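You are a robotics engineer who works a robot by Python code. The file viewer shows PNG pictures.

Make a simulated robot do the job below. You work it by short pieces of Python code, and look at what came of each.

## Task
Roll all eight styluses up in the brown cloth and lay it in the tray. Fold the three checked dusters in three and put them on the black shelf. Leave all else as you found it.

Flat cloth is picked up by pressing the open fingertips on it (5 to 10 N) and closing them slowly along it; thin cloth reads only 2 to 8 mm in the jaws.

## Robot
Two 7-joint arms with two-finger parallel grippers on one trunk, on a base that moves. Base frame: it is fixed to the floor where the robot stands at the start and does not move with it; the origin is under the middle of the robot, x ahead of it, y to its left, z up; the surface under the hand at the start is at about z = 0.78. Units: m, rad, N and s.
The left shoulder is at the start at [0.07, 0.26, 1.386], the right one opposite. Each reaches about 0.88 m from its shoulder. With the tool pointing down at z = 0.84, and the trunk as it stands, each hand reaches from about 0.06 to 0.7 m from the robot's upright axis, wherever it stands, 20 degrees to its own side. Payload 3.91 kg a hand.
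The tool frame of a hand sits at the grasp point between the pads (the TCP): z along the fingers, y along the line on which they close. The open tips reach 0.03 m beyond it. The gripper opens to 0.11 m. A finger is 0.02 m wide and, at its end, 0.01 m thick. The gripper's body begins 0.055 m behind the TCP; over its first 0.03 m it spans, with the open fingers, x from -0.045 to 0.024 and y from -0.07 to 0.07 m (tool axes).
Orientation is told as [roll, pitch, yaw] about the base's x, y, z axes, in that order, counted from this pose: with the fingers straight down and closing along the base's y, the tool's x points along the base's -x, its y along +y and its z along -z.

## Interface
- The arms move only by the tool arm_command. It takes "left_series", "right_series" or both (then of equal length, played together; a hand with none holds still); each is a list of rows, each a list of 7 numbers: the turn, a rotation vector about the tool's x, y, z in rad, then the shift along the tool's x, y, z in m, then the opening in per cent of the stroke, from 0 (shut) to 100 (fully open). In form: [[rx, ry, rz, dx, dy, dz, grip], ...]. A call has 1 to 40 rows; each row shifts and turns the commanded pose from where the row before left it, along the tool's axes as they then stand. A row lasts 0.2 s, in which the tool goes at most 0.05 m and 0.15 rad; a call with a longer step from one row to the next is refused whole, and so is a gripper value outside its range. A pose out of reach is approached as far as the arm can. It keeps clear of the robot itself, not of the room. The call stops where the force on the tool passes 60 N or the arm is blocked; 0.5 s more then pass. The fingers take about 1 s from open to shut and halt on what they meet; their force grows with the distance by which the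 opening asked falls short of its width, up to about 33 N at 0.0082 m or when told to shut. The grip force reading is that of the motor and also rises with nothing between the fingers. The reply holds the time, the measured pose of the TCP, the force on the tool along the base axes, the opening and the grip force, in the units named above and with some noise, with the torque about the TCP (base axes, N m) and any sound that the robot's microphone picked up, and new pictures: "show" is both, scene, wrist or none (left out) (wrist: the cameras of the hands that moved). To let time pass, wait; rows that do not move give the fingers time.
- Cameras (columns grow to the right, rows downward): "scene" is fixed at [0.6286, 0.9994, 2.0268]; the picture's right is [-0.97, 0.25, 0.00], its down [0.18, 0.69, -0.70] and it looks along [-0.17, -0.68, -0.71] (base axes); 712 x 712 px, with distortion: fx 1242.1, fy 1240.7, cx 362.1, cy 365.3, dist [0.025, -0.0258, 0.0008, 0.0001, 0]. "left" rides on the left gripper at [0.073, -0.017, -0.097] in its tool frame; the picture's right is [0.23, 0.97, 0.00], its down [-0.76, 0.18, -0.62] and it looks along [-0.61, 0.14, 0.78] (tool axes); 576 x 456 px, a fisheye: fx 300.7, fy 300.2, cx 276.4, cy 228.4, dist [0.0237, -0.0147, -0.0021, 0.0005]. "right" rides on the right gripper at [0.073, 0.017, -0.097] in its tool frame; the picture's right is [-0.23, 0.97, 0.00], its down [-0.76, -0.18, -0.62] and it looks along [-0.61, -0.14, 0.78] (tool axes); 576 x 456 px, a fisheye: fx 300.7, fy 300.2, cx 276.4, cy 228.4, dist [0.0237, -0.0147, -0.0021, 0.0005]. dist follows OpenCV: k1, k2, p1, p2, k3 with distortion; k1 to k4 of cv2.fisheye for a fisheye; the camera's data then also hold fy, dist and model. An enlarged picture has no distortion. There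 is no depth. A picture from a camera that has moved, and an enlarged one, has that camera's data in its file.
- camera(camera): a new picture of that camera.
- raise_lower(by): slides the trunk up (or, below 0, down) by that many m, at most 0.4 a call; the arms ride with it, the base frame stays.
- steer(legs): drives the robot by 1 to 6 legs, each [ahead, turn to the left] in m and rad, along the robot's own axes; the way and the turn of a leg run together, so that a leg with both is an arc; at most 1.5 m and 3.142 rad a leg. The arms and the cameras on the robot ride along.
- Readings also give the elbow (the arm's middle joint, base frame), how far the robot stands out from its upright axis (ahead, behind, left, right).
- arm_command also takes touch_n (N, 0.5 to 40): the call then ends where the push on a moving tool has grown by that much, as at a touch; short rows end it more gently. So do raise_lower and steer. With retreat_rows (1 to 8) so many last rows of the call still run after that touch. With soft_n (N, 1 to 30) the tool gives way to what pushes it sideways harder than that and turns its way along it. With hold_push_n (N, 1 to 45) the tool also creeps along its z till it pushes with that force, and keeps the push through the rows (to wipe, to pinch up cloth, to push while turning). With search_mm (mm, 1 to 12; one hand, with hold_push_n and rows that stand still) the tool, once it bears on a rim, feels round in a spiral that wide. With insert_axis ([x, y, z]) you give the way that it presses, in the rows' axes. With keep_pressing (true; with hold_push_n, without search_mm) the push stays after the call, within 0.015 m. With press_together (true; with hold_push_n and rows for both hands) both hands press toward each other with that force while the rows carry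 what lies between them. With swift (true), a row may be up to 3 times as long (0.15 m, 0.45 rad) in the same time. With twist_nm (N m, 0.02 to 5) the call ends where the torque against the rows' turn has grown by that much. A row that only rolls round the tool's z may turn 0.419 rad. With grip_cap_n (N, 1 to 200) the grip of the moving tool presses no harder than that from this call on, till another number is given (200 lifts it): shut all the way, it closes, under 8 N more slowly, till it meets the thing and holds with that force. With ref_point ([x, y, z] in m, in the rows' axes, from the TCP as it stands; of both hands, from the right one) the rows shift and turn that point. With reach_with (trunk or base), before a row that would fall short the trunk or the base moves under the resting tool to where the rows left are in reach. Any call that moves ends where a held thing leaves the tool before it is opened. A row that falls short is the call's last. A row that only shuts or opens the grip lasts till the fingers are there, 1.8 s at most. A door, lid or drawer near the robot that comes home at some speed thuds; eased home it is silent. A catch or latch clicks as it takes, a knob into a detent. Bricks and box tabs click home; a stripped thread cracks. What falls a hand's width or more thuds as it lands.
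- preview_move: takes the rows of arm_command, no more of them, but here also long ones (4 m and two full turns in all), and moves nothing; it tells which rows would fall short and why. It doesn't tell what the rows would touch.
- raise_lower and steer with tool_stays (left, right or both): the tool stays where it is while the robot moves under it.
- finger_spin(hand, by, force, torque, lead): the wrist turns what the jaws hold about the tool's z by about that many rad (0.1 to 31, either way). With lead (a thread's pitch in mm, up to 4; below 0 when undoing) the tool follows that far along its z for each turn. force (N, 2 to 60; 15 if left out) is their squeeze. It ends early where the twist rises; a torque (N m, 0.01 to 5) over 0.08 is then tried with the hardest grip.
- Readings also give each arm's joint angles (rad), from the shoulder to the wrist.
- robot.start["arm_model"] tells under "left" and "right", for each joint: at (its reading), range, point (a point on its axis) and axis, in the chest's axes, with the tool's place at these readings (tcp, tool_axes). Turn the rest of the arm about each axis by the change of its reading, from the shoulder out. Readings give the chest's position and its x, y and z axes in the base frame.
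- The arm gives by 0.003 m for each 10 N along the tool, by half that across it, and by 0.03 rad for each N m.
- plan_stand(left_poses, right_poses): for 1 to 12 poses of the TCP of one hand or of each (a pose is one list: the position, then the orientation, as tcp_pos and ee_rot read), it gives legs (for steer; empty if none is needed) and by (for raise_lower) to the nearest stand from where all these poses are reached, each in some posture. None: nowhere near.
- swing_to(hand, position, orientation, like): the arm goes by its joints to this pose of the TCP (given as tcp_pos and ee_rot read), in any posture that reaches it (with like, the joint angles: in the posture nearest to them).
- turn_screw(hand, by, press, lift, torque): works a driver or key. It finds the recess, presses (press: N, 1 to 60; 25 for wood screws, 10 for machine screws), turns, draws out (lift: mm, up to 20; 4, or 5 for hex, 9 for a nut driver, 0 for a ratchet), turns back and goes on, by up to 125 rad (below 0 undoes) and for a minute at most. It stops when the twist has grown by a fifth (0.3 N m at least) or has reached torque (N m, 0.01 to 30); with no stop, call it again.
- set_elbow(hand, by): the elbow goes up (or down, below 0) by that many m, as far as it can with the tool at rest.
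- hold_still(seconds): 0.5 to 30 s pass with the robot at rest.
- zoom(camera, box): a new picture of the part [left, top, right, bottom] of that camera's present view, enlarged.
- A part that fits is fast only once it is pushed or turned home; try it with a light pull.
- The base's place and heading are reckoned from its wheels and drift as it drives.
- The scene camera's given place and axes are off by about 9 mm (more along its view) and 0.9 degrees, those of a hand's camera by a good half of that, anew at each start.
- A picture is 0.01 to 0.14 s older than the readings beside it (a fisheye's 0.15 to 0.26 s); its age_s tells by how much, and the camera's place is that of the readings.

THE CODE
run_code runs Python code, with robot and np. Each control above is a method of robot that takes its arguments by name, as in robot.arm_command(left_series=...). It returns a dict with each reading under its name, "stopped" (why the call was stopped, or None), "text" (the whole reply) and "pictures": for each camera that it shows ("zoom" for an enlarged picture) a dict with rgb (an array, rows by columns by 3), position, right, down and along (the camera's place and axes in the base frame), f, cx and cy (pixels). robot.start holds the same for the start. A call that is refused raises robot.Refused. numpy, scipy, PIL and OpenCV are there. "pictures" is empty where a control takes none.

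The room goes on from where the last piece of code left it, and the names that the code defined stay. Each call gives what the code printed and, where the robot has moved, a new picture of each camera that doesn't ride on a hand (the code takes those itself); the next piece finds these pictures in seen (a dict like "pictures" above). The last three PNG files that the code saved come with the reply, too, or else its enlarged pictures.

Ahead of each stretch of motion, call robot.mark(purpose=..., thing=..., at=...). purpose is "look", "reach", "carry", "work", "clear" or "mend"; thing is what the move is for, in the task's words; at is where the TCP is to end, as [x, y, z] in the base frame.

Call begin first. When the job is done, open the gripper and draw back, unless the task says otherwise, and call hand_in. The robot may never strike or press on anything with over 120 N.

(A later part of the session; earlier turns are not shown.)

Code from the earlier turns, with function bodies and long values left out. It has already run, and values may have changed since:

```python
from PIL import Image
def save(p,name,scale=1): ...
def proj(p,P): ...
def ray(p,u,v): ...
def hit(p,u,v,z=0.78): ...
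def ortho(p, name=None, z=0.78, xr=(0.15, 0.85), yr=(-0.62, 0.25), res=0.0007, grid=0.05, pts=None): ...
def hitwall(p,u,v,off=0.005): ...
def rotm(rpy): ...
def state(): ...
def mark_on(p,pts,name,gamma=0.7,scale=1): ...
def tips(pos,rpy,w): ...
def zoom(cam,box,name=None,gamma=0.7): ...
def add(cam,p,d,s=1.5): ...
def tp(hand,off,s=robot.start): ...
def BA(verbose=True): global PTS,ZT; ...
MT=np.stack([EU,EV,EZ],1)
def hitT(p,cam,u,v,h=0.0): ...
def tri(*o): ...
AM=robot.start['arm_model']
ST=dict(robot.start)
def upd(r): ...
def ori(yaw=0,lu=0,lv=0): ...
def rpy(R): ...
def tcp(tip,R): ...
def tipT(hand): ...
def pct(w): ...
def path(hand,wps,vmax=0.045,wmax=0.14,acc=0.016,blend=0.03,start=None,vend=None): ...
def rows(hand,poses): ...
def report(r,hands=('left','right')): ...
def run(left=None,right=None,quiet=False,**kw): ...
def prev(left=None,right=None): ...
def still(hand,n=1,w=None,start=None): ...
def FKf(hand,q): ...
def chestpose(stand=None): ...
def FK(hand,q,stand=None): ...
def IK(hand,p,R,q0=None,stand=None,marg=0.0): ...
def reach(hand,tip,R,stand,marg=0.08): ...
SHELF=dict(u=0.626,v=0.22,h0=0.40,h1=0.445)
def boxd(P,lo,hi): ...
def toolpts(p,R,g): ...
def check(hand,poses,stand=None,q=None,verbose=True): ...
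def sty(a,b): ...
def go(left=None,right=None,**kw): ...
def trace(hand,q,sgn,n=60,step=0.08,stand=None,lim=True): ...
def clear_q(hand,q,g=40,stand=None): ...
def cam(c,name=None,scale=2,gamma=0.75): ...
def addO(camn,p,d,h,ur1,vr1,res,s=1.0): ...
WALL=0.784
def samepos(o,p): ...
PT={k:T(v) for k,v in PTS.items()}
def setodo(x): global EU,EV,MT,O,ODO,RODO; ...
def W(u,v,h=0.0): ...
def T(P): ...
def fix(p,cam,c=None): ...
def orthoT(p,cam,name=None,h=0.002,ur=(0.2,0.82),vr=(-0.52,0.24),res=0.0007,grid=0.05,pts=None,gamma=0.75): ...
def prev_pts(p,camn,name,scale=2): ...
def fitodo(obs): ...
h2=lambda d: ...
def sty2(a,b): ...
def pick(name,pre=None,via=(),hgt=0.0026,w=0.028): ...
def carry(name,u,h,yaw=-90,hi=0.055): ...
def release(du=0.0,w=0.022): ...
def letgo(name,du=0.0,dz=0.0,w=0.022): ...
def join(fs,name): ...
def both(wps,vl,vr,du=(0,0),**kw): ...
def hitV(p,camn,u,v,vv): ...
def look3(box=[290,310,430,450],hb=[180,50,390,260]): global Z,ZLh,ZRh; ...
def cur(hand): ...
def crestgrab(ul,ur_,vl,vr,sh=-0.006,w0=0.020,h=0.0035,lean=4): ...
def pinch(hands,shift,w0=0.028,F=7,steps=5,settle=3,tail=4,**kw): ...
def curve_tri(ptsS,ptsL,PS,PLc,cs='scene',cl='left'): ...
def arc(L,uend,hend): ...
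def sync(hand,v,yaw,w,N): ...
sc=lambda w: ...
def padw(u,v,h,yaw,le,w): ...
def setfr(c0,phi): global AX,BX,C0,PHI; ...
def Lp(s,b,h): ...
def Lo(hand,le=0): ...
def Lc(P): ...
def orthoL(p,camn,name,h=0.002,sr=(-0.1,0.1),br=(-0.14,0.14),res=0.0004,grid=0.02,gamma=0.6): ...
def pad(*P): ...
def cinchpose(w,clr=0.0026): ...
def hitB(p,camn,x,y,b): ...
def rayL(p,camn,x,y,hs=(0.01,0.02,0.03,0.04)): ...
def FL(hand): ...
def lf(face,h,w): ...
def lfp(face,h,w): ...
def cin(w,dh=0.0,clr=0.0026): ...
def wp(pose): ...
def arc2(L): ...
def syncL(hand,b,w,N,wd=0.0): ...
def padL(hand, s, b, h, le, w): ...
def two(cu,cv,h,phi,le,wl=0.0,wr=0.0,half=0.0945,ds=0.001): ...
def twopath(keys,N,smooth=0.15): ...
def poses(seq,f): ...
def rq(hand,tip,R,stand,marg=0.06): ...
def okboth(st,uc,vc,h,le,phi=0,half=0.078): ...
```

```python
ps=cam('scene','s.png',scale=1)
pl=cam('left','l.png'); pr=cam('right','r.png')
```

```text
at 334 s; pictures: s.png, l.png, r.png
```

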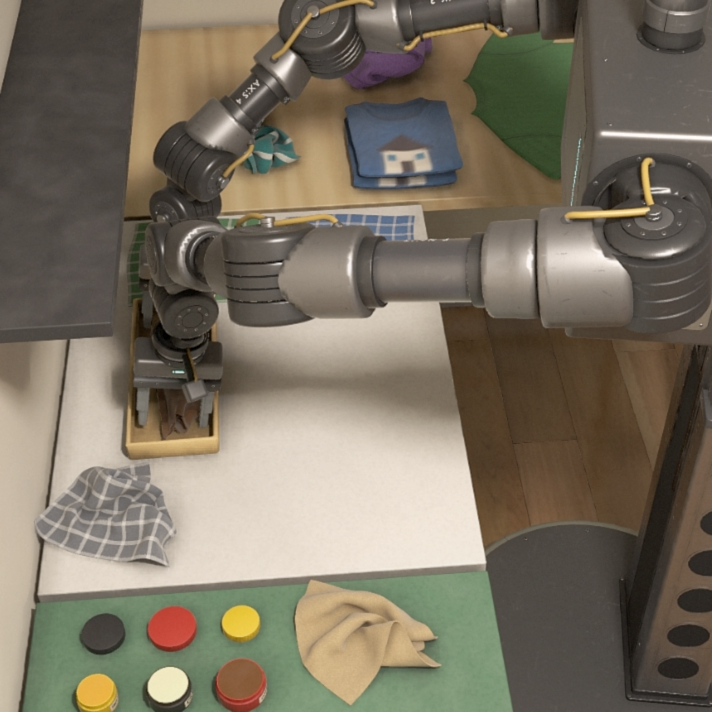

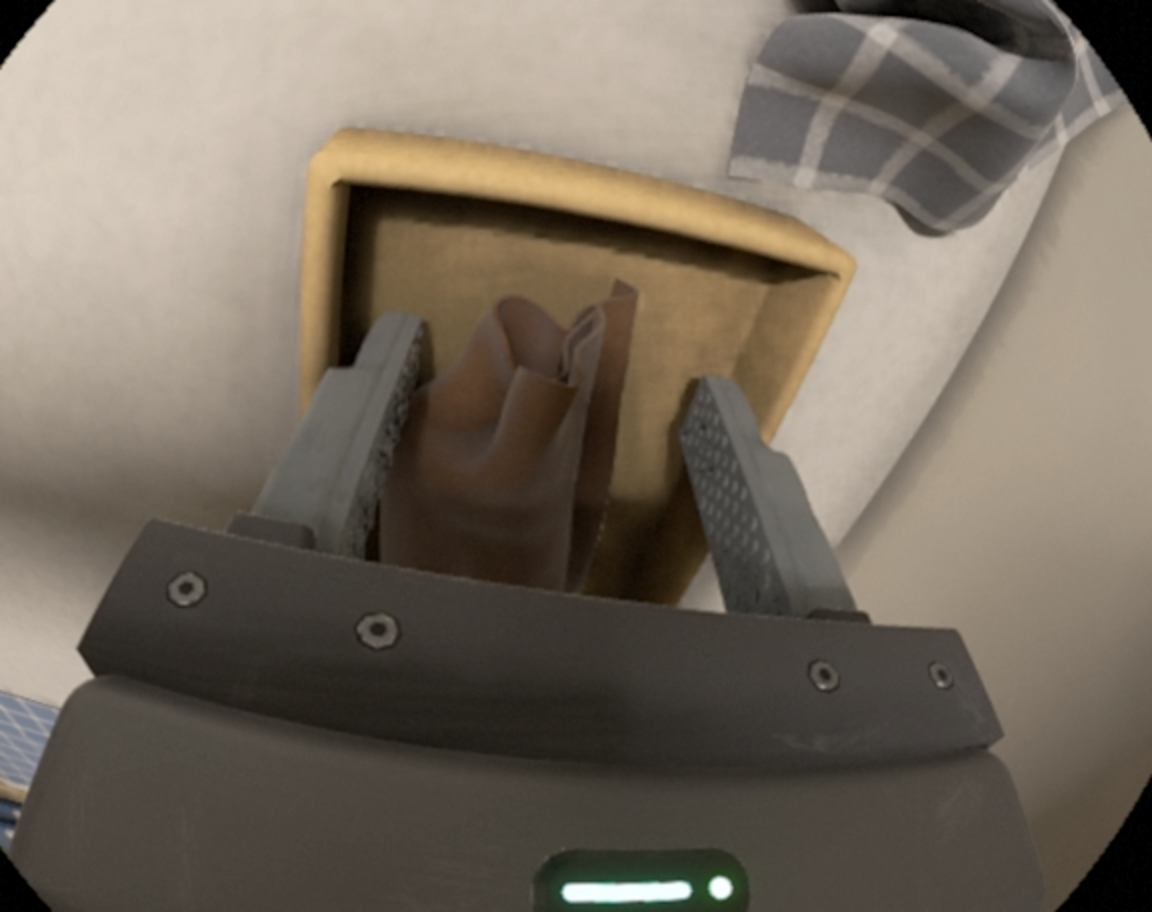

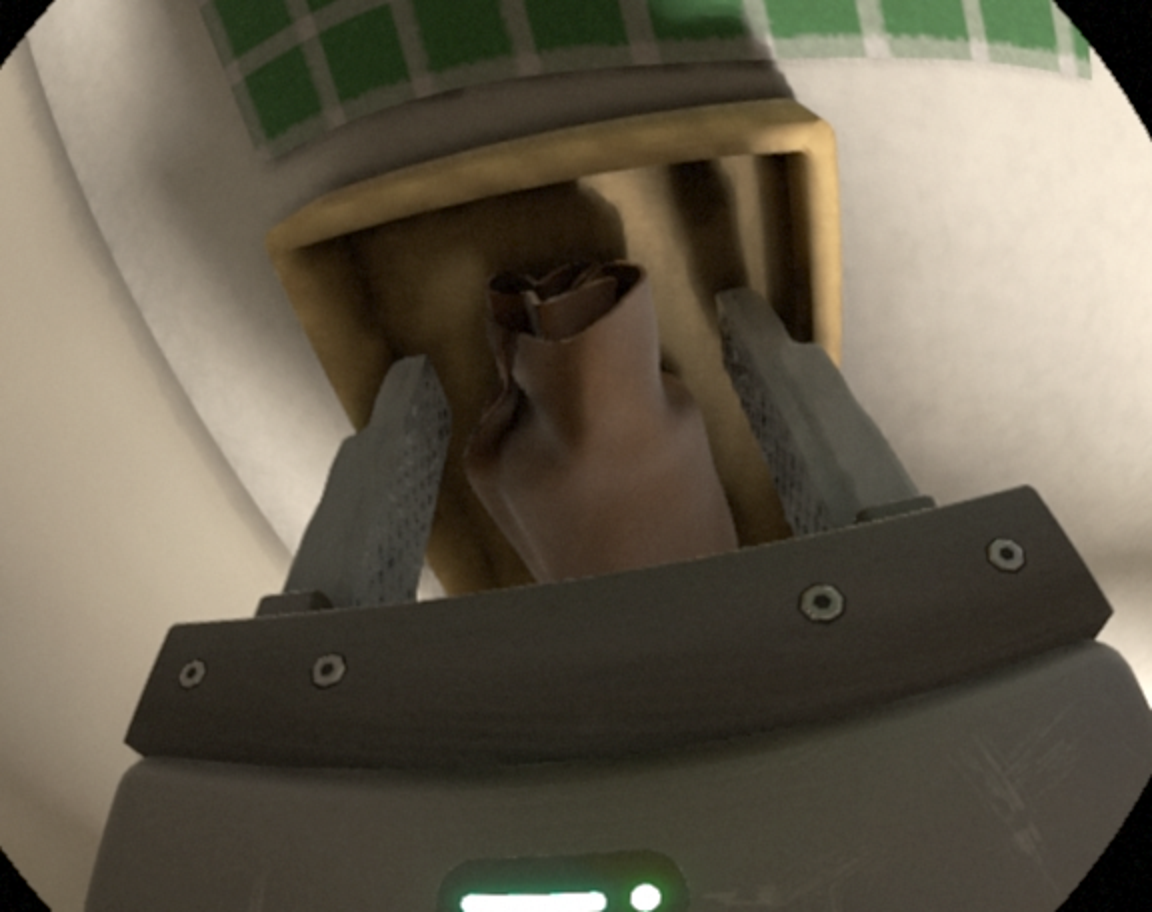

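```python
pz=zoom('scene',[20,440,200,590],'z.png')
orthoT(pz,'scene','o.png',h=0.003,ur=(0.58,0.82),vr=(-0.02,0.24),res=0.0003,grid=0.02)
st=(0,0,-10.8,1.41)
for vc in (0.085,0.06,0.03,0.0,-0.05,-0.14):
    print(vc,[(le,okboth(st,0.675,vc,0.44,le),okboth(st,0.675,vc,0.50,le)) for le in (0,-10,-20,-30)])
st=(0,0,-10.8,1.275)
for vc in (0.08,0.04,0.0,-0.05,-0.1,-0.15):
    print(vc,[(uc,okboth(st,uc,vc,0.0,0)) for uc in (0.27,0.3,0.35,0.45,0.55)])
```

```text
0.085 [(0, np.False_, np.False_), (-10, np.False_, np.False_), (-20, np.False_, np.False_), (-30, np.True_, np.True_)]
0.06 [(0, np.False_, np.False_), (-10, np.False_, np.False_), (-20, np.False_, np.False_), (-30, np.True_, np.True_)]
0.03 [(0, np.False_, np.False_), (-10, np.False_, np.False_), (-20, np.True_, np.True_), (-30, np.True_, np.True_)]
0.0 [(0, np.False_, np.False_), (-10, np.False_, np.False_), (-20, np.True_, np.True_), (-30, np.True_, np.True_)]
-0.05 [(0, np.False_, np.False_), (-10, np.True_, np.True_), (-20, np.True_, np.True_), (-30, np.True_, np.True_)]
-0.14 [(0, np.False_, np.False_), (-10, np.True_, np.True_), (-20, np.True_, np.True_), (-30, np.True_, np.True_)]
0.08 [(0.27, np.True_), (0.3, np.True_), (0.35, np.True_), (0.45, np.True_), (0.55, np.False_)]
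0.04 [(0.27, np.True_), (0.3, np.True_), (0.35, np.True_), (0.45, np.True_), (0.55, np.True_)]
0.0 [(0.27, np.True_), (0.3, np.True_), (0.35, np.True_), (0.45, np.True_), (0.55, np.True_)]
-0.05 [(0.27, np.True_), (0.3, np.True_), (0.35, np.True_), (0.45, np.True_), (0.55, np.True_)]
-0.1 [(0.27, np.True_), (0.3, np.True_), (0.35, np.True_), (0.45, np.True_), (0.55, np.True_)]
-0.15 [(0.27, np.True_), (0.3, np.True_), (0.35, np.True_), (0.45, np.True_), (0.55, np.True_)]
at 334 s; pictures: z.png, o.png
```

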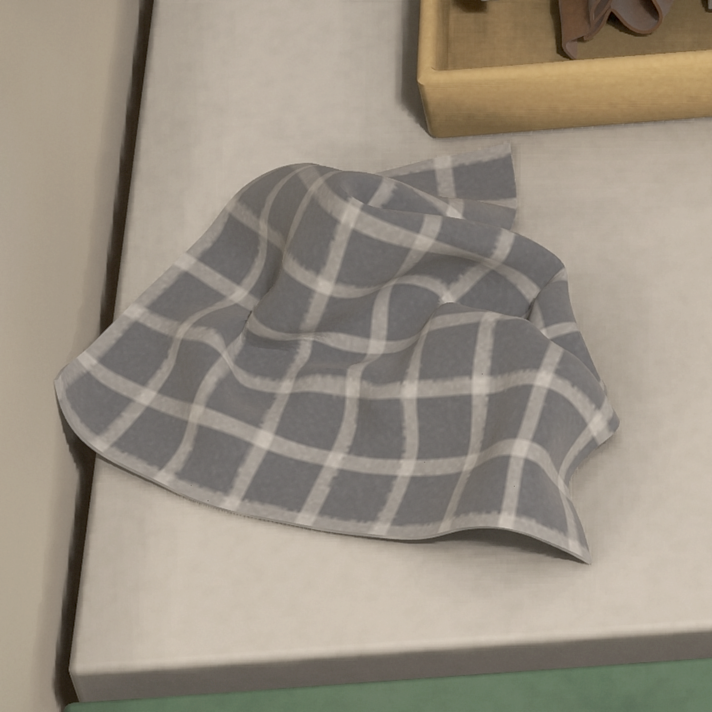

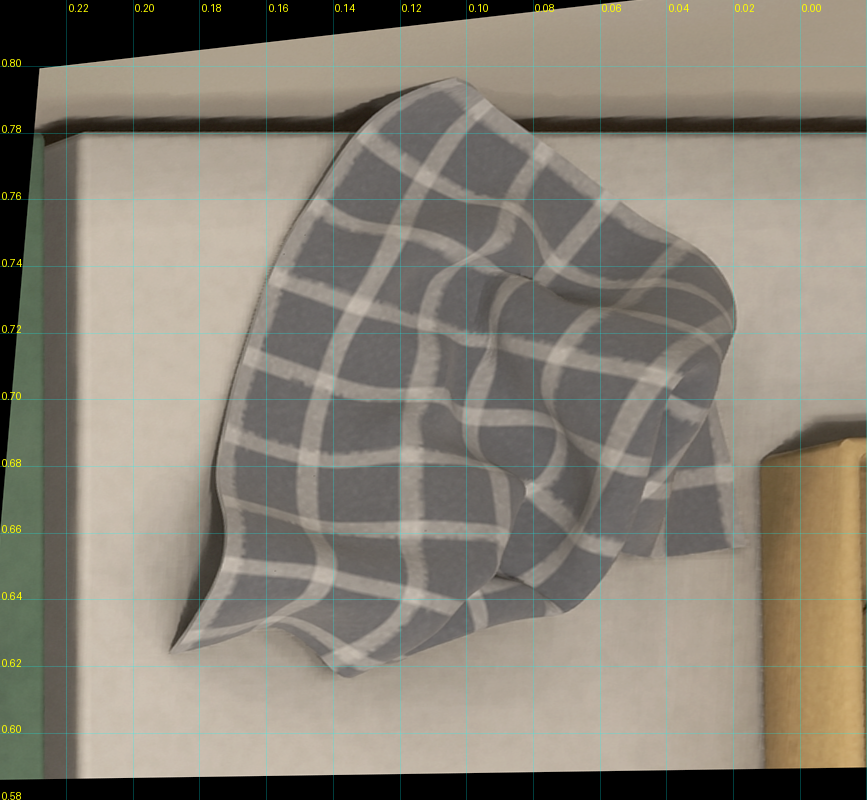

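```python
print(ST['text'])
print(AM['left']['range'], AM['right']['range'])
print(SHELF, WALL)
for st in [(0.076,-0.014,-10.8,1.41),(0.076,-0.014,0,1.41),(0.076,-0.027,-28,1.41),(0.11,-0.02,-10.8,1.41),(0.14,-0.02,-10.8,1.41)]:
    print(st)
    for vc in (0.085,0.0,-0.07,-0.14,-0.25,-0.35):
        ok=[le for le in (0,-3,-6,-10,-15,-20) if okboth(st,0.672,vc,0.44,le)]
        print('  ',vc,ok)
```

```text
time_s: 333.5
left_tcp_pos: [0.601, -0.159, 0.825]
left_ee_rot: [0.178, 0.003, -1.742]
left_contact_force: [0.3, -0.2, 0.0]
left_mean force: [0.19, -0.12, -0.09]
left_torque: [0.03, 0.05, -0.01]
left_grip_width: 0.0684
left_grip_force: 0.1
left_joint angles: [1.407, -0.045, -2.094, 0.967, -1.004, -0.03, 1.293]
left_elbow: [0.488, 0.044, 1.199]
right_tcp_pos: [0.5668, -0.3437, 0.8256]
right_ee_rot: [-0.178, 0.005, 1.393]
right_contact_force: [0.0, 0.2, 0.1]
right_mean force: [-0.08, 0.15, 0.06]
right_torque: [-0.03, -0.01, -0.01]
right_grip_width: 0.0679
right_grip_force: 0.0
right_joint angles: [1.436, 0.037, -2.196, 0.923, -0.855, 0.112, 0.838]
right_elbow: [0.324, -0.391, 1.207]
left joints allow a turn about the tool's z of: [4.538, -4.712]
right joints allow a turn about the tool's z of: [5.411, -4.014]
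trunk travel left (down, up): [-0.785, 0.155]
robot x, y, heading: [-0.0006, -0.0001, -0.364]
stands out: [0.7, 0.28, 0.32, 0.33]
chest position: [0.0003, -0.0001, 1.2753]
chest axes: [[0.9331, -0.3597, -0.0002], [0.3597, 0.9331, 0.0001], [0.0002, -0.0001, 1.0]]
[[-1.15192, 2.96706], [-0.40143, 2.56563], [-2.56563, 2.56563], [0.03491, 2.51327], [-1.46608, 1.46608], [-2.00713, 2.00713], [-3.00197, 3.00197]] [[-1.15192, 2.96706], [-0.40143, 2.56563], [-2.56563, 2.56563], [0.03491, 2.51327], [-1.46608, 1.46608], [-2.00713, 2.00713], [-3.00197, 3.00197]]
{'u': 0.627, 'v': 0.22, 'h0': 0.412, 'h1': 0.44} 0.784
(0.076, -0.014, -10.8, 1.41)
   0.085 [-15, -20]
   0.0 [0, -3, -6, -10, -15, -20]
   -0.07 [0, -3, -6, -10, -15, -20]
   -0.14 [0, -3, -6, -10, -15, -20]
   -0.25 [-10, -15, -20]
   -0.35 []
(0.076, -0.014, 0, 1.41)
   0.085 [0, -3, -6, -10, -15, -20]
   0.0 [0, -3, -6, -10, -15, -20]
   -0.07 [0, -3, -6, -10, -15, -20]
   -0.14 [-3, -6, -10, -15, -20]
   -0.25 []
   -0.35 []
(0.076, -0.027, -28, 1.41)
   0.085 []
   0.0 []
   -0.07 []
   -0.14 [-15, -20]
   -0.25 [-3, -6, -10, -15, -20]
   -0.35 [-6, -10, -15, -20]
(0.11, -0.02, -10.8, 1.41)
   0.085 [-10, -15, -20]
   0.0 [0, -3, -6, -10, -15, -20]
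   -0.07 [0, -3, -6, -10, -15, -20]
   -0.14 [0, -3, -6, -10, -15, -20]
   -0.25 [0, -3, -6, -10, -15, -20]
   -0.35 []
(0.14, -0.02, -10.8, 1.41)
   0.085 [-6, -10, -15, -20]
   0.0 [0, -3, -6, -10, -15, -20]
   -0.07 [0, -3, -6, -10, -15, -20]
   -0.14 [0, -3, -6, -10, -15, -20]
   -0.25 [0, -3, -6, -10, -15, -20]
   -0.35 []
at 334 s; pictures: none, as the robot has not moved
```

```python
P0=robot.start['pictures']
print(P0.keys())
ims=[(255*(P0[k]['rgb']/255.)**0.6).astype(np.uint8) for k in ('left','right')]
Image.fromarray(np.hstack(ims)).resize((1728,684),Image.BICUBIC).save('a.png')
Image.fromarray((255*(P0['scene']['rgb']/255.)**0.6).astype(np.uint8)).save('b.png')
zoom('scene',[420,420,712,712],'z.png',gamma=0.5)
print(robot.start['text'][:3000])
import os; print(sorted(os.listdir('.'))[:200])
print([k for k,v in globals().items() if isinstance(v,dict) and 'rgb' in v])
```

```text
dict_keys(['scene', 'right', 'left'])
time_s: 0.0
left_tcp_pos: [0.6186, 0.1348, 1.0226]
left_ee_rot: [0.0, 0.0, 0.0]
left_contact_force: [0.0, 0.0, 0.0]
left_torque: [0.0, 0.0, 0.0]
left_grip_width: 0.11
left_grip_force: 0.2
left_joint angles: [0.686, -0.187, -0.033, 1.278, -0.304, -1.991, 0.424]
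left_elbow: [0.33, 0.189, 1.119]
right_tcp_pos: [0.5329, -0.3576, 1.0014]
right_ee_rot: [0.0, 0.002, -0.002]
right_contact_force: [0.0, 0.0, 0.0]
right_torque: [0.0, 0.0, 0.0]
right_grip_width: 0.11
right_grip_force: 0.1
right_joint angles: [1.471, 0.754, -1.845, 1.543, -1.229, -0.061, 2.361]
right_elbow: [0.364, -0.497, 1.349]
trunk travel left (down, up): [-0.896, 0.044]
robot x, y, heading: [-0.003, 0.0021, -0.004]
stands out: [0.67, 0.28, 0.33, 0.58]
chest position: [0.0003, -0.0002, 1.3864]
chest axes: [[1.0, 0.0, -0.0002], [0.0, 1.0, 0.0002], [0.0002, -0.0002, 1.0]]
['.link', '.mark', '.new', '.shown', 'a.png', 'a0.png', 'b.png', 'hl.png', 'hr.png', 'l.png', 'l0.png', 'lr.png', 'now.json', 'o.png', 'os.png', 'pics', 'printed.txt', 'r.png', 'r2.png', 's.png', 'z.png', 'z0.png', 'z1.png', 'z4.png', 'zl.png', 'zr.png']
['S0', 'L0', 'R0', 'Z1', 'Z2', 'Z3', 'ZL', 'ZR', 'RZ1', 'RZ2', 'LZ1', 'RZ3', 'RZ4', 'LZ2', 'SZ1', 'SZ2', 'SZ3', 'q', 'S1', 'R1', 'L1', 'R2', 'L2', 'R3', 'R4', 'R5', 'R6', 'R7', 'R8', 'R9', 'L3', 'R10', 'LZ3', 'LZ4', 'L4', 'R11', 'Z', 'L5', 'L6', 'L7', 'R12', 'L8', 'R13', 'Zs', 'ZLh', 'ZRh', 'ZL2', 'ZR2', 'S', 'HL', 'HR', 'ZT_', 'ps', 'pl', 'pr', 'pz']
at 334 s; pictures: a.png, b.png, z.png
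```

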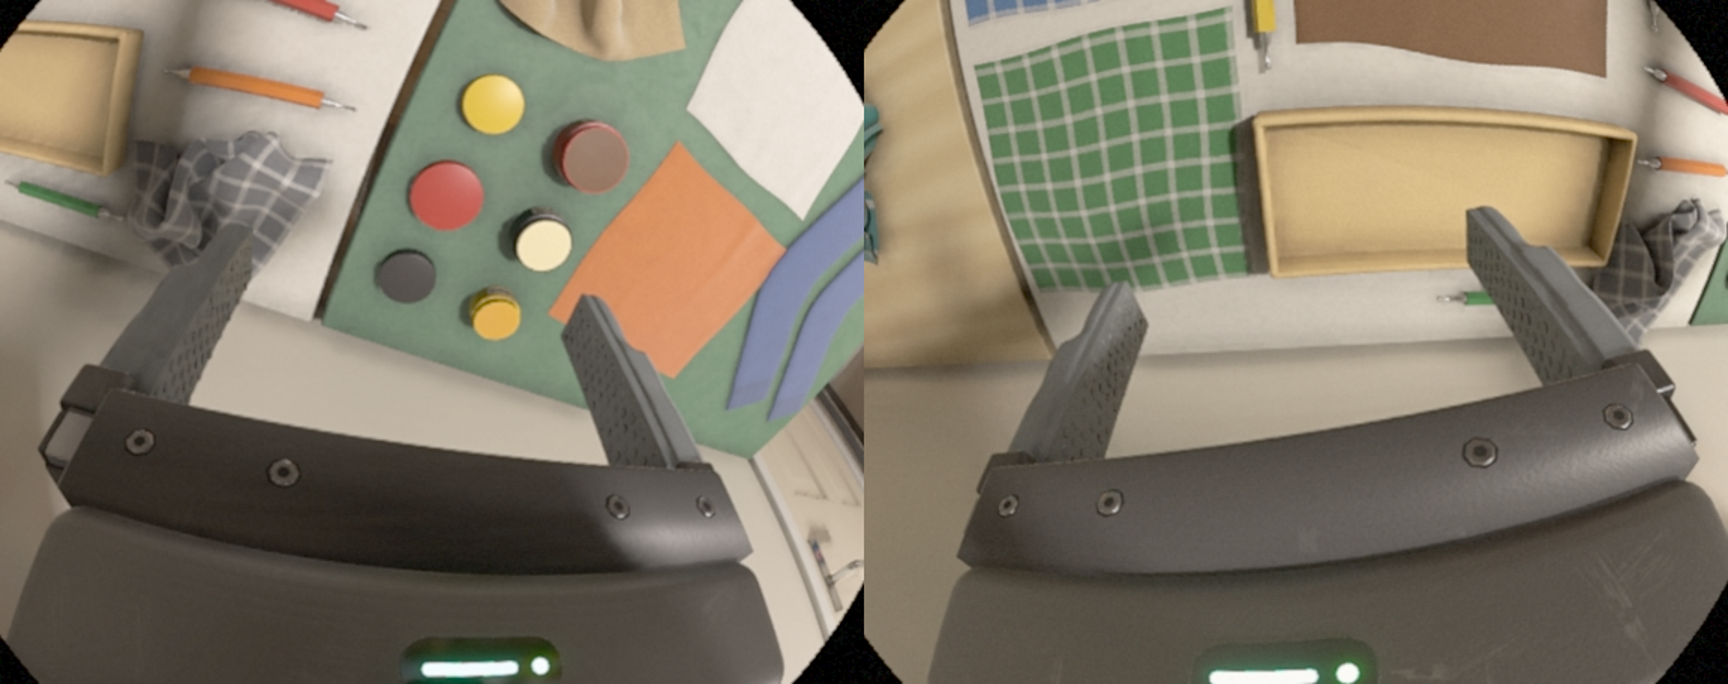

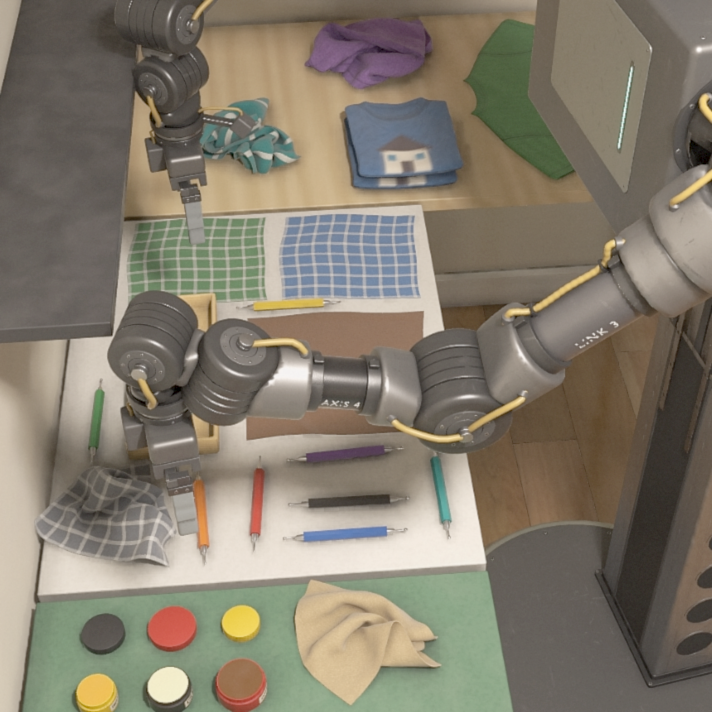

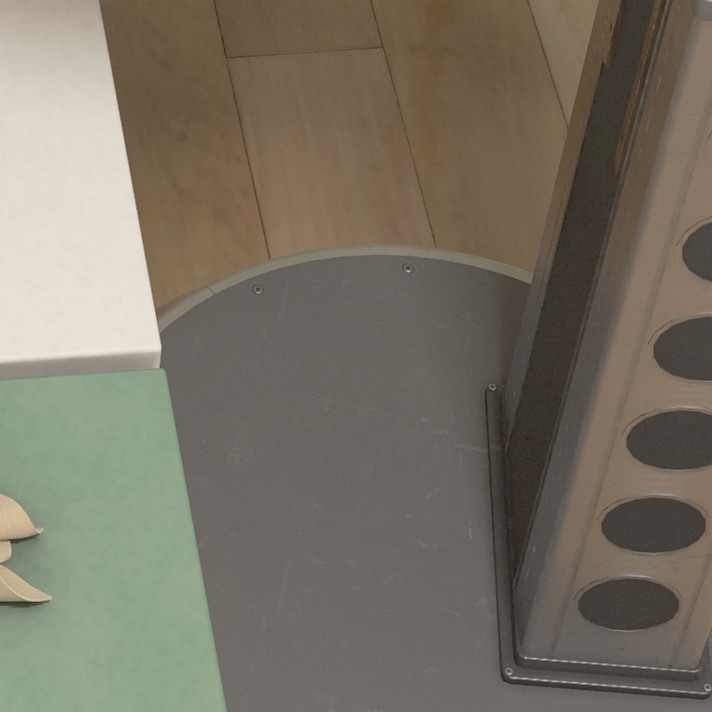

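```python
for k,v in list(globals().items()):
    if isinstance(v,dict) and 'rgb' in v: print(k,np.round(T(np.array(v['position'])),3),v['rgb'].shape)
print(len(os.listdir('pics')), sorted(os.listdir('pics'))[:10])
```

```text
S0 [0.423 1.101 1.247] (712, 712, 3)
L0 [0.513 0.22  0.34 ] (456, 576, 3)
R0 [ 0.519 -0.247  0.319] (456, 576, 3)
Z1 [0.423 1.101 1.247] (712, 712, 3)
Z2 [0.423 1.101 1.247] (712, 712, 3)
Z3 [0.423 1.101 1.247] (712, 712, 3)
ZL [0.453 0.143 0.196] (576, 576, 3)
ZR [ 0.272 -0.272  0.151] (576, 576, 3)
RZ1 [ 0.519 -0.247  0.319] (576, 576, 3)
RZ2 [ 0.519 -0.247  0.319] (576, 576, 3)
LZ1 [0.513 0.22  0.34 ] (576, 576, 3)
RZ3 [ 0.519 -0.247  0.319] (576, 576, 3)
RZ4 [ 0.519 -0.247  0.319] (576, 576, 3)
LZ2 [0.513 0.22  0.34 ] (576, 576, 3)
SZ1 [0.423 1.101 1.247] (712, 712, 3)
SZ2 [0.423 1.101 1.247] (712, 712, 3)
SZ3 [0.423 1.101 1.247] (712, 712, 3)
q [0.421 1.112 1.261] (712, 712, 3)
S1 [0.423 1.101 1.247] (712, 712, 3)
R1 [ 0.397 -0.244  0.306] (456, 576, 3)
L1 [0.366 0.382 0.311] (456, 576, 3)
R2 [ 0.396 -0.244  0.197] (456, 576, 3)
L2 [0.366 0.382 0.202] (456, 576, 3)
R3 [ 0.397 -0.246  0.129] (456, 576, 3)
R4 [ 0.397 -0.246  0.129] (456, 576, 3)
R5 [ 0.342 -0.195  0.133] (456, 576, 3)
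R6 [ 0.682 -0.123  0.156] (456, 576, 3)
R7 [ 0.697 -0.122  0.126] (456, 576, 3)
R8 [ 0.421 -0.297  0.236] (456, 576, 3)
R9 [ 0.421 -0.297  0.236] (456, 576, 3)
L3 [0.366 0.382 0.201] (456, 576, 3)
R10 [ 0.421 -0.297  0.236] (456, 576, 3)
LZ3 [0.366 0.382 0.201] (576, 576, 3)
LZ4 [0.366 0.382 0.201] (576, 576, 3)
L4 [0.48  0.226 0.201] (456, 576, 3)
R11 [ 0.287 -0.427  0.236] (456, 576, 3)
Z [0.423 1.101 1.247] (712, 712, 3)
L5 [0.504 0.174 0.13 ] (456, 576, 3)
L6 [ 0.39  -0.053  0.159] (456, 576, 3)
L7 [0.418 0.026 0.162] (456, 576, 3)
R12 [ 0.417 -0.282  0.161] (456, 576, 3)
L8 [0.485 0.024 0.148] (456, 576, 3)
R13 [ 0.475 -0.363  0.182] (456, 576, 3)
Zs [0.423 1.101 1.247] (712, 712, 3)
ZLh [0.586 0.031 0.138] (576, 576, 3)
ZRh [ 0.591 -0.302  0.138] (576, 576, 3)
ZL2 [0.278 0.026 0.159] (576, 576, 3)
ZR2 [ 0.282 -0.194  0.129] (576, 576, 3)
S [0.423 1.101 1.247] (712, 712, 3)
HL [0.448 0.026 0.174] (456, 576, 3)
HR [ 0.392 -0.306  0.173] (456, 576, 3)
ZT_ [0.423 1.101 1.247] (712, 712, 3)
ps [0.423 1.101 1.247] (712, 712, 3)
pl [0.586 0.031 0.138] (456, 576, 3)
pr [ 0.591 -0.302  0.138] (456, 576, 3)
pz [0.423 1.101 1.247] (712, 712, 3)
798 ['000_left.json', '000_left.png', '000_right.json', '000_right.png', '000_scene.json', '000_scene.png', '001_scene.json', '001_scene.png', '002_scene.json', '002_scene.png']
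at 334 s; pictures: none, as the robot has not moved
```

```python
import json
L=[]
for f in sorted(os.listdir('pics')):
    if f.endswith('.json'):
        d=json.load(open('pics/'+f))
        if 'position' in d: L.append((float(T(np.array(d['position']))[0]),f,np.round(T(np.array(d['position'])),3),np.round(np.array(d['along'])@MT,2)))
L.sort(key=lambda x:x[0])
for l in L[:12]: print(l)
```

```text
(0.24094227615122235, '482_right.json', array([ 0.241, -0.189,  0.13 ]), array([ 0.36,  0.56, -0.75]))
(0.2544661776349324, '469_left.json', array([0.254, 0.04 , 0.131]), array([ 0.14, -0.61, -0.78]))
(0.2546361636703541, '540_zoom.json', array([ 0.255, -0.361,  0.178]), array([ 0.24,  0.58, -0.78]))
(0.2586701238998928, '470_right.json', array([ 0.259, -0.295,  0.131]), array([ 0.14,  0.6 , -0.79]))
(0.2633196799351975, '120_left.json', array([0.263, 0.174, 0.128]), array([ 0.16, -0.61, -0.78]))
(0.2649998832498408, '476_right.json', array([ 0.265, -0.274,  0.186]), array([ 0.15,  0.61, -0.78]))
(0.26867886045483463, '427_zoom.json', array([0.269, 0.025, 0.131]), array([ 0.21, -0.61, -0.77]))
(0.2689859101603491, '306_zoom.json', array([ 0.269, -0.283,  0.128]), array([ 0.17,  0.61, -0.77]))
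(0.2698509909608649, '428_zoom.json', array([ 0.27 , -0.282,  0.129]), array([ 0.21,  0.61, -0.77]))
(0.27008863258865895, '157_right.json', array([ 0.27 , -0.281,  0.149]), array([ 0.14,  0.61, -0.78]))
(0.27097726463418703, '156_left.json', array([0.271, 0.027, 0.149]), array([ 0.14, -0.61, -0.78]))
(0.2713147346840163, '489_right.json', array([ 0.271, -0.193,  0.129]), array([ 0.28,  0.57, -0.77]))
at 334 s; pictures: none, as the robot has not moved
```

```python
for vc in (0.10,0.05,-0.105,-0.31):
    for hd in np.degrees(np.arctan2(vc,0.668))+np.array([-4,0,4]):
        ok=[le for le in (0,-3,-6,-10,-15,-20,-25,-30) if okboth((0,0,hd,1.425),0.668,vc,0.44,le)]
        print(vc,round(hd,1),ok)
for tip in [(0.19,-0.30,0.08),(0.19,-0.25,0.08),(0.2,-0.35,0.08),(0.2,-0.2,0.08)]:
    for yaw,le in ((90,0),(90,8),(60,0),(45,0)):
        e,q=rq('right',tip,ori(yaw,le),None); print(tip,yaw,le,round(e,4),np.round(q,2))
```

```text
0.1 4.5 [0, -3, -6, -10, -15, -20, -25, -30]
0.1 8.5 [-3, -6, -10, -15, -20, -25, -30]
0.1 12.5 [-6, -10, -15, -20, -25, -30]
0.05 0.3 [0, -3, -6, -10, -15, -20, -25, -30]
0.05 4.3 [0, -3, -6, -10, -15, -20, -25, -30]
0.05 8.3 [-6, -10, -15, -20, -25, -30]
-0.105 -12.9 [-6, -10, -15, -20, -25, -30]
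-0.105 -8.9 [-3, -6, -10, -15, -20, -25, -30]
-0.105 -4.9 [-3, -6, -10, -15, -20, -25, -30]
-0.31 -28.9 [-20, -25, -30]
-0.31 -24.9 [-20, -25, -30]
-0.31 -20.9 [-20, -25, -30]
(0.19, -0.3, 0.08) 90 0 0.0363 [ 1.6   0.5  -2.51  2.45 -0.83 -0.54  1.5 ]
(0.19, -0.3, 0.08) 90 8 0.0171 [ 1.64  0.46 -2.51  2.45 -0.84 -0.41  1.55]
(0.19, -0.3, 0.08) 60 0 0.0363 [ 1.6   0.5  -2.51  2.45 -0.83 -0.54  2.03]
(0.19, -0.3, 0.08) 45 0 0.0364 [ 1.6   0.5  -2.51  2.45 -0.83 -0.54  2.29]
(0.19, -0.25, 0.08) 90 0 0.0373 [ 1.6   0.2  -2.51  2.45 -0.82 -0.54  1.8 ]
(0.19, -0.25, 0.08) 90 8 0.0176 [ 1.64  0.21 -2.51  2.45 -0.78 -0.41  1.77]
(0.19, -0.25, 0.08) 60 0 0.0373 [ 1.6   0.2  -2.51  2.45 -0.82 -0.54  2.33]
(0.19, -0.25, 0.08) 45 0 0.0373 [ 1.6   0.2  -2.51  2.45 -0.82 -0.54  2.59]
(0.2, -0.35, 0.08) 90 0 0.0222 [ 1.65  0.76 -2.51  2.45 -0.86 -0.53  1.26]
(0.2, -0.35, 0.08) 90 8 0.0043 [ 1.68  0.68 -2.51  2.45 -0.9  -0.41  1.36]
(0.2, -0.35, 0.08) 60 0 0.0222 [ 1.65  0.76 -2.51  2.45 -0.86 -0.53  1.79]
(0.2, -0.35, 0.08) 45 0 0.0222 [ 1.65  0.76 -2.51  2.45 -0.86 -0.53  2.05]
(0.2, -0.2, 0.08) 90 0 0.0245 [ 1.65 -0.09 -2.51  2.45 -0.78 -0.54  2.07]
(0.2, -0.2, 0.08) 90 8 0.0056 [ 1.69 -0.03 -2.51  2.45 -0.71 -0.43  1.97]
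(0.2, -0.2, 0.08) 60 0 0.0245 [ 1.65 -0.09 -2.51  2.45 -0.78 -0.54  2.59]
(0.2, -0.2, 0.08) 45 0 0.0245 [ 1.65 -0.09 -2.51  2.45 -0.78 -0.54  2.85]
at 334 s; pictures: none, as the robot has not moved
```

```python
PL=path('left',[((0.629,-0.028,0.022),None,None,0.006),((0.628,-0.022,0.058),None,None,0.02),((0.665,0.10,0.058),ori(-100,-3),0.07,0.04),((0.682,0.155,0.045),ori(-105,0),0.07)],vmax=0.04)
PR=path('right',[((0.629,-0.238,0.022),None,None,0.006),((0.626,-0.24,0.062),None,None,0.02),((0.50,-0.24,0.09),ori(90,-4),0.04,0.05),((0.35,-0.235,0.08),ori(90,0),0.028)],vmax=0.04)
pad(PL,PR)
check('left',PL);check('right',PR);prev(PL,PR)
for le in (0,-3,-6):
    for u in (0.675,0.69,0.70):
        e,q=rq('left',(u,0.155,0.0),ori(-105,le),None);print(le,u,round(e,4),np.round(q,2))
```

```text
left 13 {'shelf': -0.0091, 'wall': 0.0427, 'table': 0.0124, 'ik': 0.0001} q end [ 1.51  0.26 -2.24  0.93 -0.96  0.34  0.7 ]
right 13 {'shelf': 0.029, 'wall': 0.1135, 'table': 0.0131, 'ik': 0.0001} q end [ 1.58  0.38 -2.1   2.15 -1.11 -0.28  1.54]
13 rows: every row is in reach
0 0.675 0.0 [ 1.42  0.23 -2.28  0.85 -0.89  0.34  0.7 ]
0 0.69 0.0002 [ 1.4   0.18 -2.32  0.71 -0.88  0.43  0.66]
0 0.7 0.0001 [ 1.38  0.13 -2.36  0.59 -0.88  0.51  0.64]
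-3 0.675 0.0 [ 1.44  0.27 -2.26  0.95 -0.86  0.24  0.74]
-3 0.69 0.0 [ 1.42  0.23 -2.28  0.83 -0.85  0.31  0.71]
-3 0.7 0.0001 [ 1.41  0.2  -2.3   0.74 -0.85  0.36  0.68]
-6 0.675 0.0 [ 1.45  0.3  -2.25  1.04 -0.83  0.14  0.78]
-6 0.69 0.0 [ 1.43  0.27 -2.26  0.94 -0.82  0.2   0.74]
-6 0.7 0.0 [ 1.42  0.24 -2.28  0.86 -0.82  0.25  0.72]
at 334 s; pictures: scene
```

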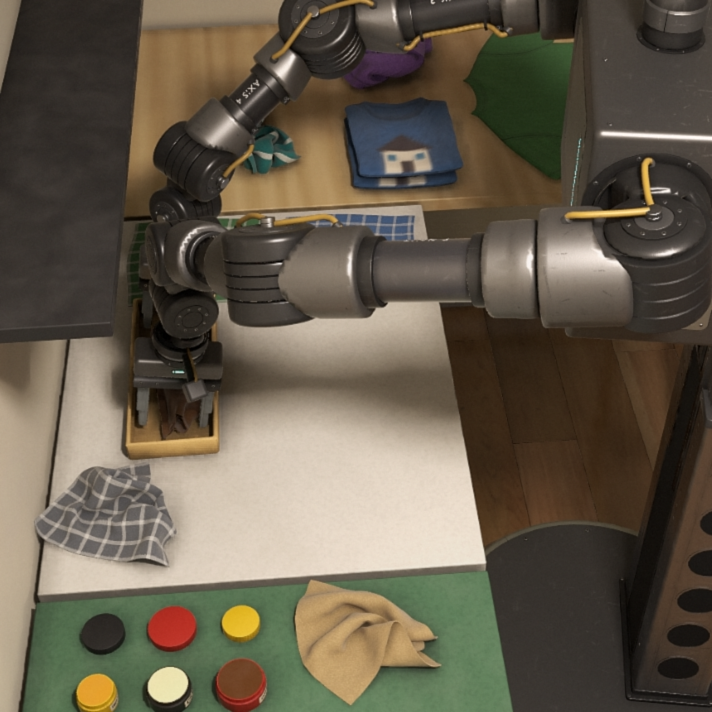

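```python
def clr(hand,P,stand=None):
    q=np.array(ST[hand+'_joint angles'])
    for (p,R,g) in P:
        q,e=IK(hand,p,R,q,stand);Pj,_,_=FK(hand,q,stand)
        S=[(Pj[3],0.07),(Pj[4],0.06),(Pj[5],0.058),(Pj[6],0.045)]+[(Pj[3]+(Pj[4]-Pj[3])*t,0.05) for t in(.3,.5,.7)]
        X=T(np.array([s[0] for s in S]));r=np.array([s[1] for s in S])
        d=boxd(X,(SHELF['u'],-1,SHELF['h0']),(0.8,SHELF['v'],SHELF['h1']))-r
        print(np.round(T(p+0.03*R[:,2]),3),'shelf',np.round(d,3),'elb',np.round(X[0],2),'j5',np.round(X[1],3),'e',round(e,4))
PL=path('left',[((0.629,-0.028,0.022),None,None,0.006),((0.626,-0.022,0.054),None,None,0.02),((0.60,0.06,0.056),ori(-95,-7),0.07,0.04),((0.625,0.165,0.042),ori(-103,-4),0.07,0.03),((0.675,0.158,0.026),ori(-105,-1),0.07)],vmax=0.04)
clr('left',PL)
clr('left',[(tcp((0.685,0.155,0.0),ori(-105,0)),ori(-105,0),60)])
```

```text
[ 0.628 -0.033  0.019] shelf [0.083 0.051 0.122 0.187 0.074 0.061 0.054] elb [0.47 0.14 0.42] j5 [ 0.578 -0.034  0.313] e 0.0001
[ 0.627 -0.025  0.038] shelf [0.077 0.034 0.104 0.168 0.068 0.052 0.042] elb [0.48 0.16 0.44] j5 [ 0.578 -0.026  0.332] e 0.0
[0.619 0.    0.055] shelf [0.069 0.021 0.089 0.153 0.063 0.046 0.034] elb [0.49 0.19 0.45] j5 [ 0.576 -0.     0.349] e 0.0
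[0.609 0.035 0.055] shelf [0.066 0.022 0.089 0.153 0.06  0.044 0.033] elb [0.49 0.23 0.46] j5 [0.573 0.036 0.35 ] e 0.0
[0.605 0.072 0.054] shelf [0.072 0.02  0.09  0.154 0.059 0.043 0.031] elb [0.49 0.26 0.46] j5 [0.576 0.073 0.35 ] e 0.0
[0.611 0.108 0.05 ] shelf [0.084 0.018 0.09  0.156 0.059 0.039 0.026] elb [0.49 0.29 0.47] j5 [0.586 0.109 0.346] e 0.0
[0.62  0.142 0.045] shelf [0.097 0.017 0.092 0.159 0.063 0.035 0.021] elb [0.49 0.31 0.47] j5 [0.597 0.143 0.342] e 0.0
[0.639 0.161 0.038] shelf [0.096 0.018 0.097 0.164 0.059 0.027 0.013] elb [0.49 0.31 0.46] j5 [0.617 0.159 0.334] e 0.0
[0.658 0.16  0.031] shelf [0.083 0.025 0.103 0.171 0.047 0.018 0.009] elb [0.49 0.29 0.45] j5 [0.636 0.154 0.327] e 0.0001
[0.67  0.159 0.028] shelf [0.076 0.03  0.106 0.174 0.041 0.014 0.009] elb [0.49 0.27 0.45] j5 [0.648 0.148 0.322] e 0.0001
[0.675 0.158 0.026] shelf [0.073 0.032 0.108 0.176 0.039 0.014 0.01 ] elb [0.49 0.26 0.44] j5 [0.652 0.146 0.32 ] e 0.0
[0.685 0.155 0.   ] shelf [0.072 0.06  0.134 0.202 0.045 0.03  0.036] elb [0.49 0.23 0.41] j5 [0.661 0.137 0.292] e 0.0001
at 334 s; pictures: none, as the robot has not moved
```

```python
PL=path('left',[((0.629,-0.028,0.022),None,None,0.006),((0.626,-0.022,0.052),None,None,0.02),((0.605,0.06,0.054),ori(-95,-10),0.065,0.04),((0.625,0.15,0.046),ori(-102,-9),0.06,0.03),((0.655,0.158,0.037),ori(-105,-8),0.06)],vmax=0.04)
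PR=path('right',[((0.629,-0.238,0.022),None,None,0.006),((0.626,-0.24,0.058),None,None,0.02),((0.50,-0.24,0.085),ori(90,-4),0.04,0.05),((0.35,-0.235,0.07),ori(90,0),0.028)],vmax=0.04)
pad(PL,PR)
check('left',PL);check('right',PR)
robot.mark(purpose='clear',thing='brown cloth roll in the tray',at=[float(x) for x in PL[-1][0]])
r=go(PL,PR)
pl=cam('left','l.png')
pz=zoom('scene',[90,270,290,470],'z.png')
```

```text
left 13 {'shelf': 0.0158, 'wall': 0.0821, 'table': 0.0118, 'ik': 0.0001} q end [ 1.53  0.41 -2.18  1.29 -0.89 -0.    0.85]
right 13 {'shelf': 0.0324, 'wall': 0.1135, 'table': 0.013, 'ik': 0.0001} q end [ 1.56  0.37 -2.11  2.13 -1.1  -0.29  1.52]
left tip [0.6548 0.1579 0.0369] rpy [   7.6    1.8 -106.3] F [-0.2, -0.3, -0.1] w 0.0595 gf 0.0 q [ 1.5   0.42 -2.12  1.28 -0.93 -0.02  0.82] elb [0.49 0.31 0.46]
right tip [ 0.3497 -0.236   0.0699] rpy [-0.1 -0.1 89.1] F [0.0, -0.1, 0.1] w 0.0299 gf 0.1 q [ 1.56  0.38 -2.11  2.13 -1.1  -0.3   1.51] elb [ 0.36 -0.44  0.47]
t 336.3 chest 1.2756 ["left joints allow a turn about the tool's z of: [4.014, -2.443]", "right joints allow a turn about the tool's z of: [1.396, -4.538]"]
at 336 s; pictures: scene, l.png, z.png
```

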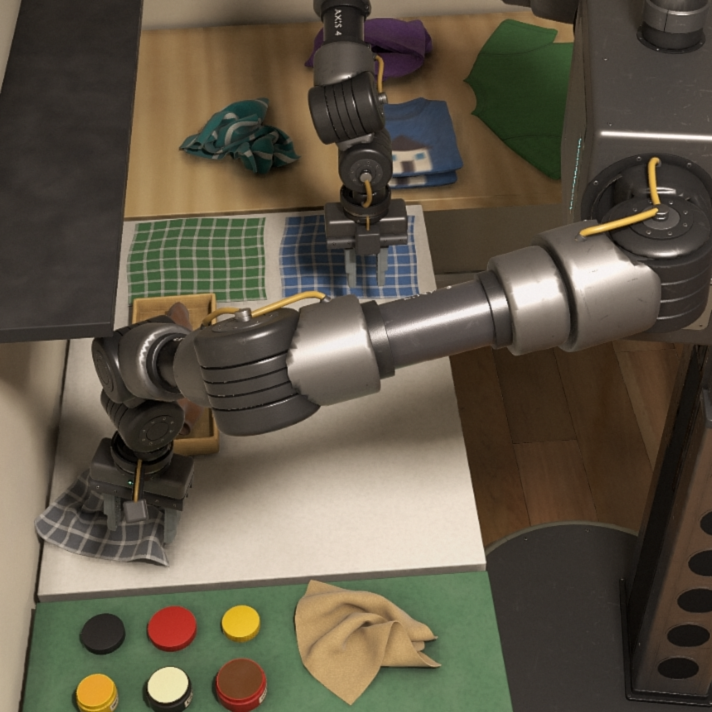

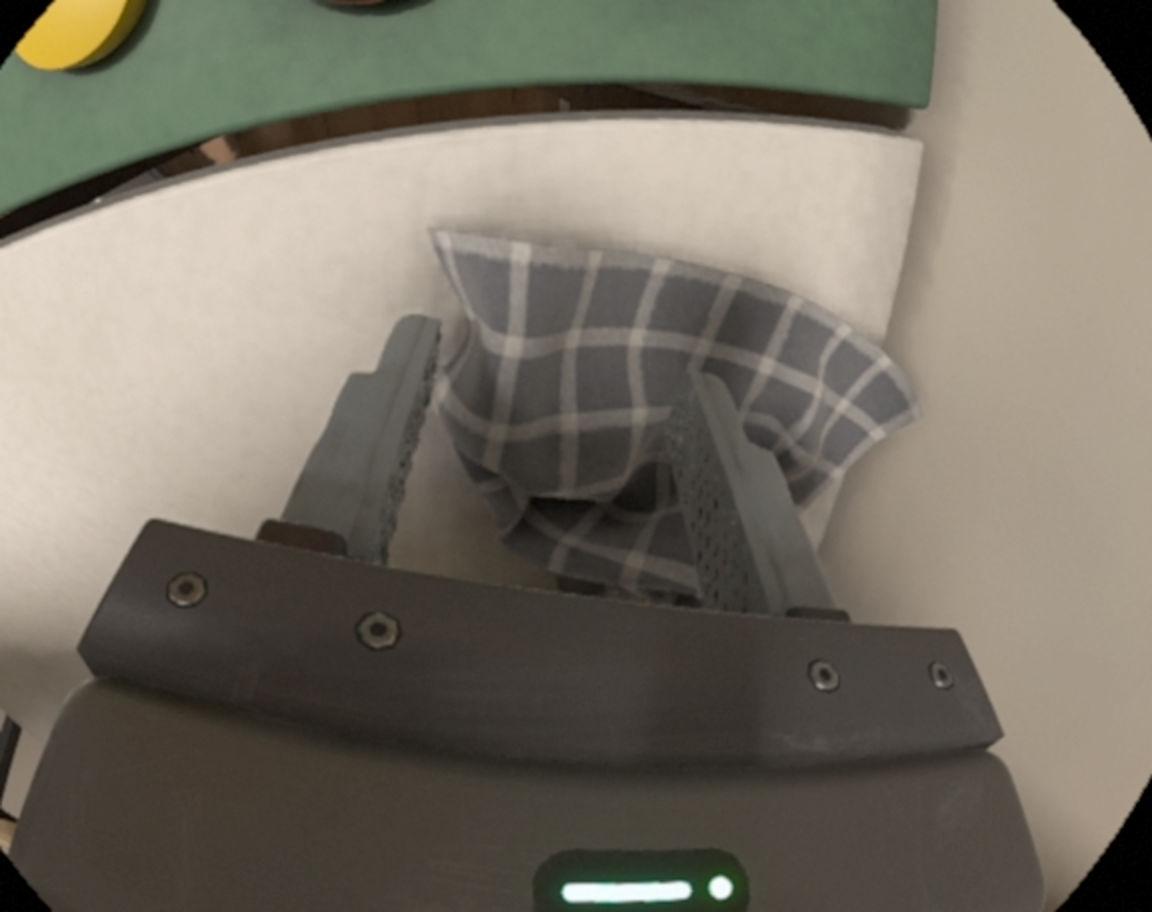

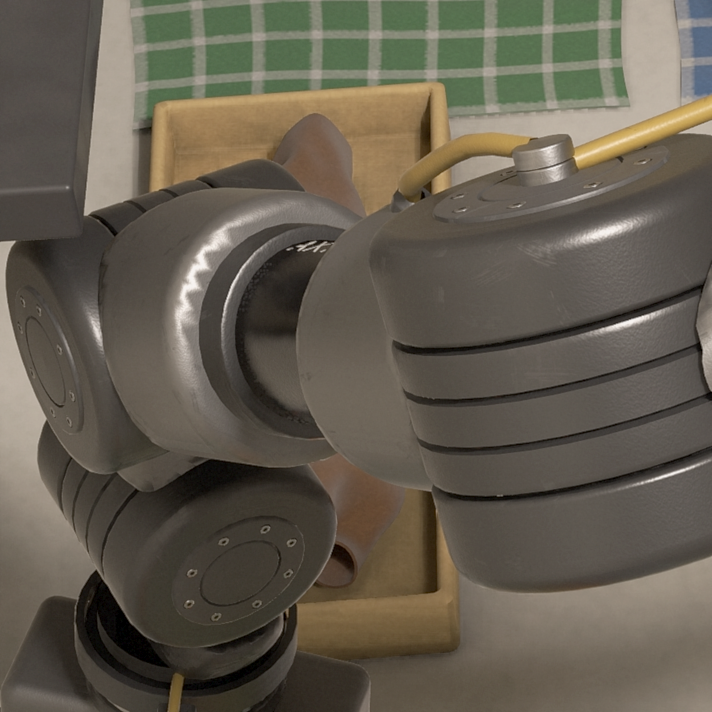

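```python
ZG=zoom('scene',[20,440,200,590],'z.png')
ZLg=zoom('left',[180,70,480,370],'zl.png')
a=orthoT(ZG,'scene','a.png',h=0.002,ur=(0.60,0.81),vr=(0.06,0.22),res=0.00025,grid=0.02)
b=orthoT(ZLg,'left','b.png',h=0.002,ur=(0.60,0.81),vr=(0.06,0.22),res=0.00025,grid=0.02)
Image.fromarray(np.hstack([np.array(Image.open('a.png')),np.array(Image.open('b.png'))])).save('o.png')
zoom('left',[0,20,300,320],'z0.png',gamma=0.4)
os.remove('a.png');os.remove('b.png');os.remove('z.png')
```

```text
at 336 s; pictures: zl.png, o.png, z0.png
```

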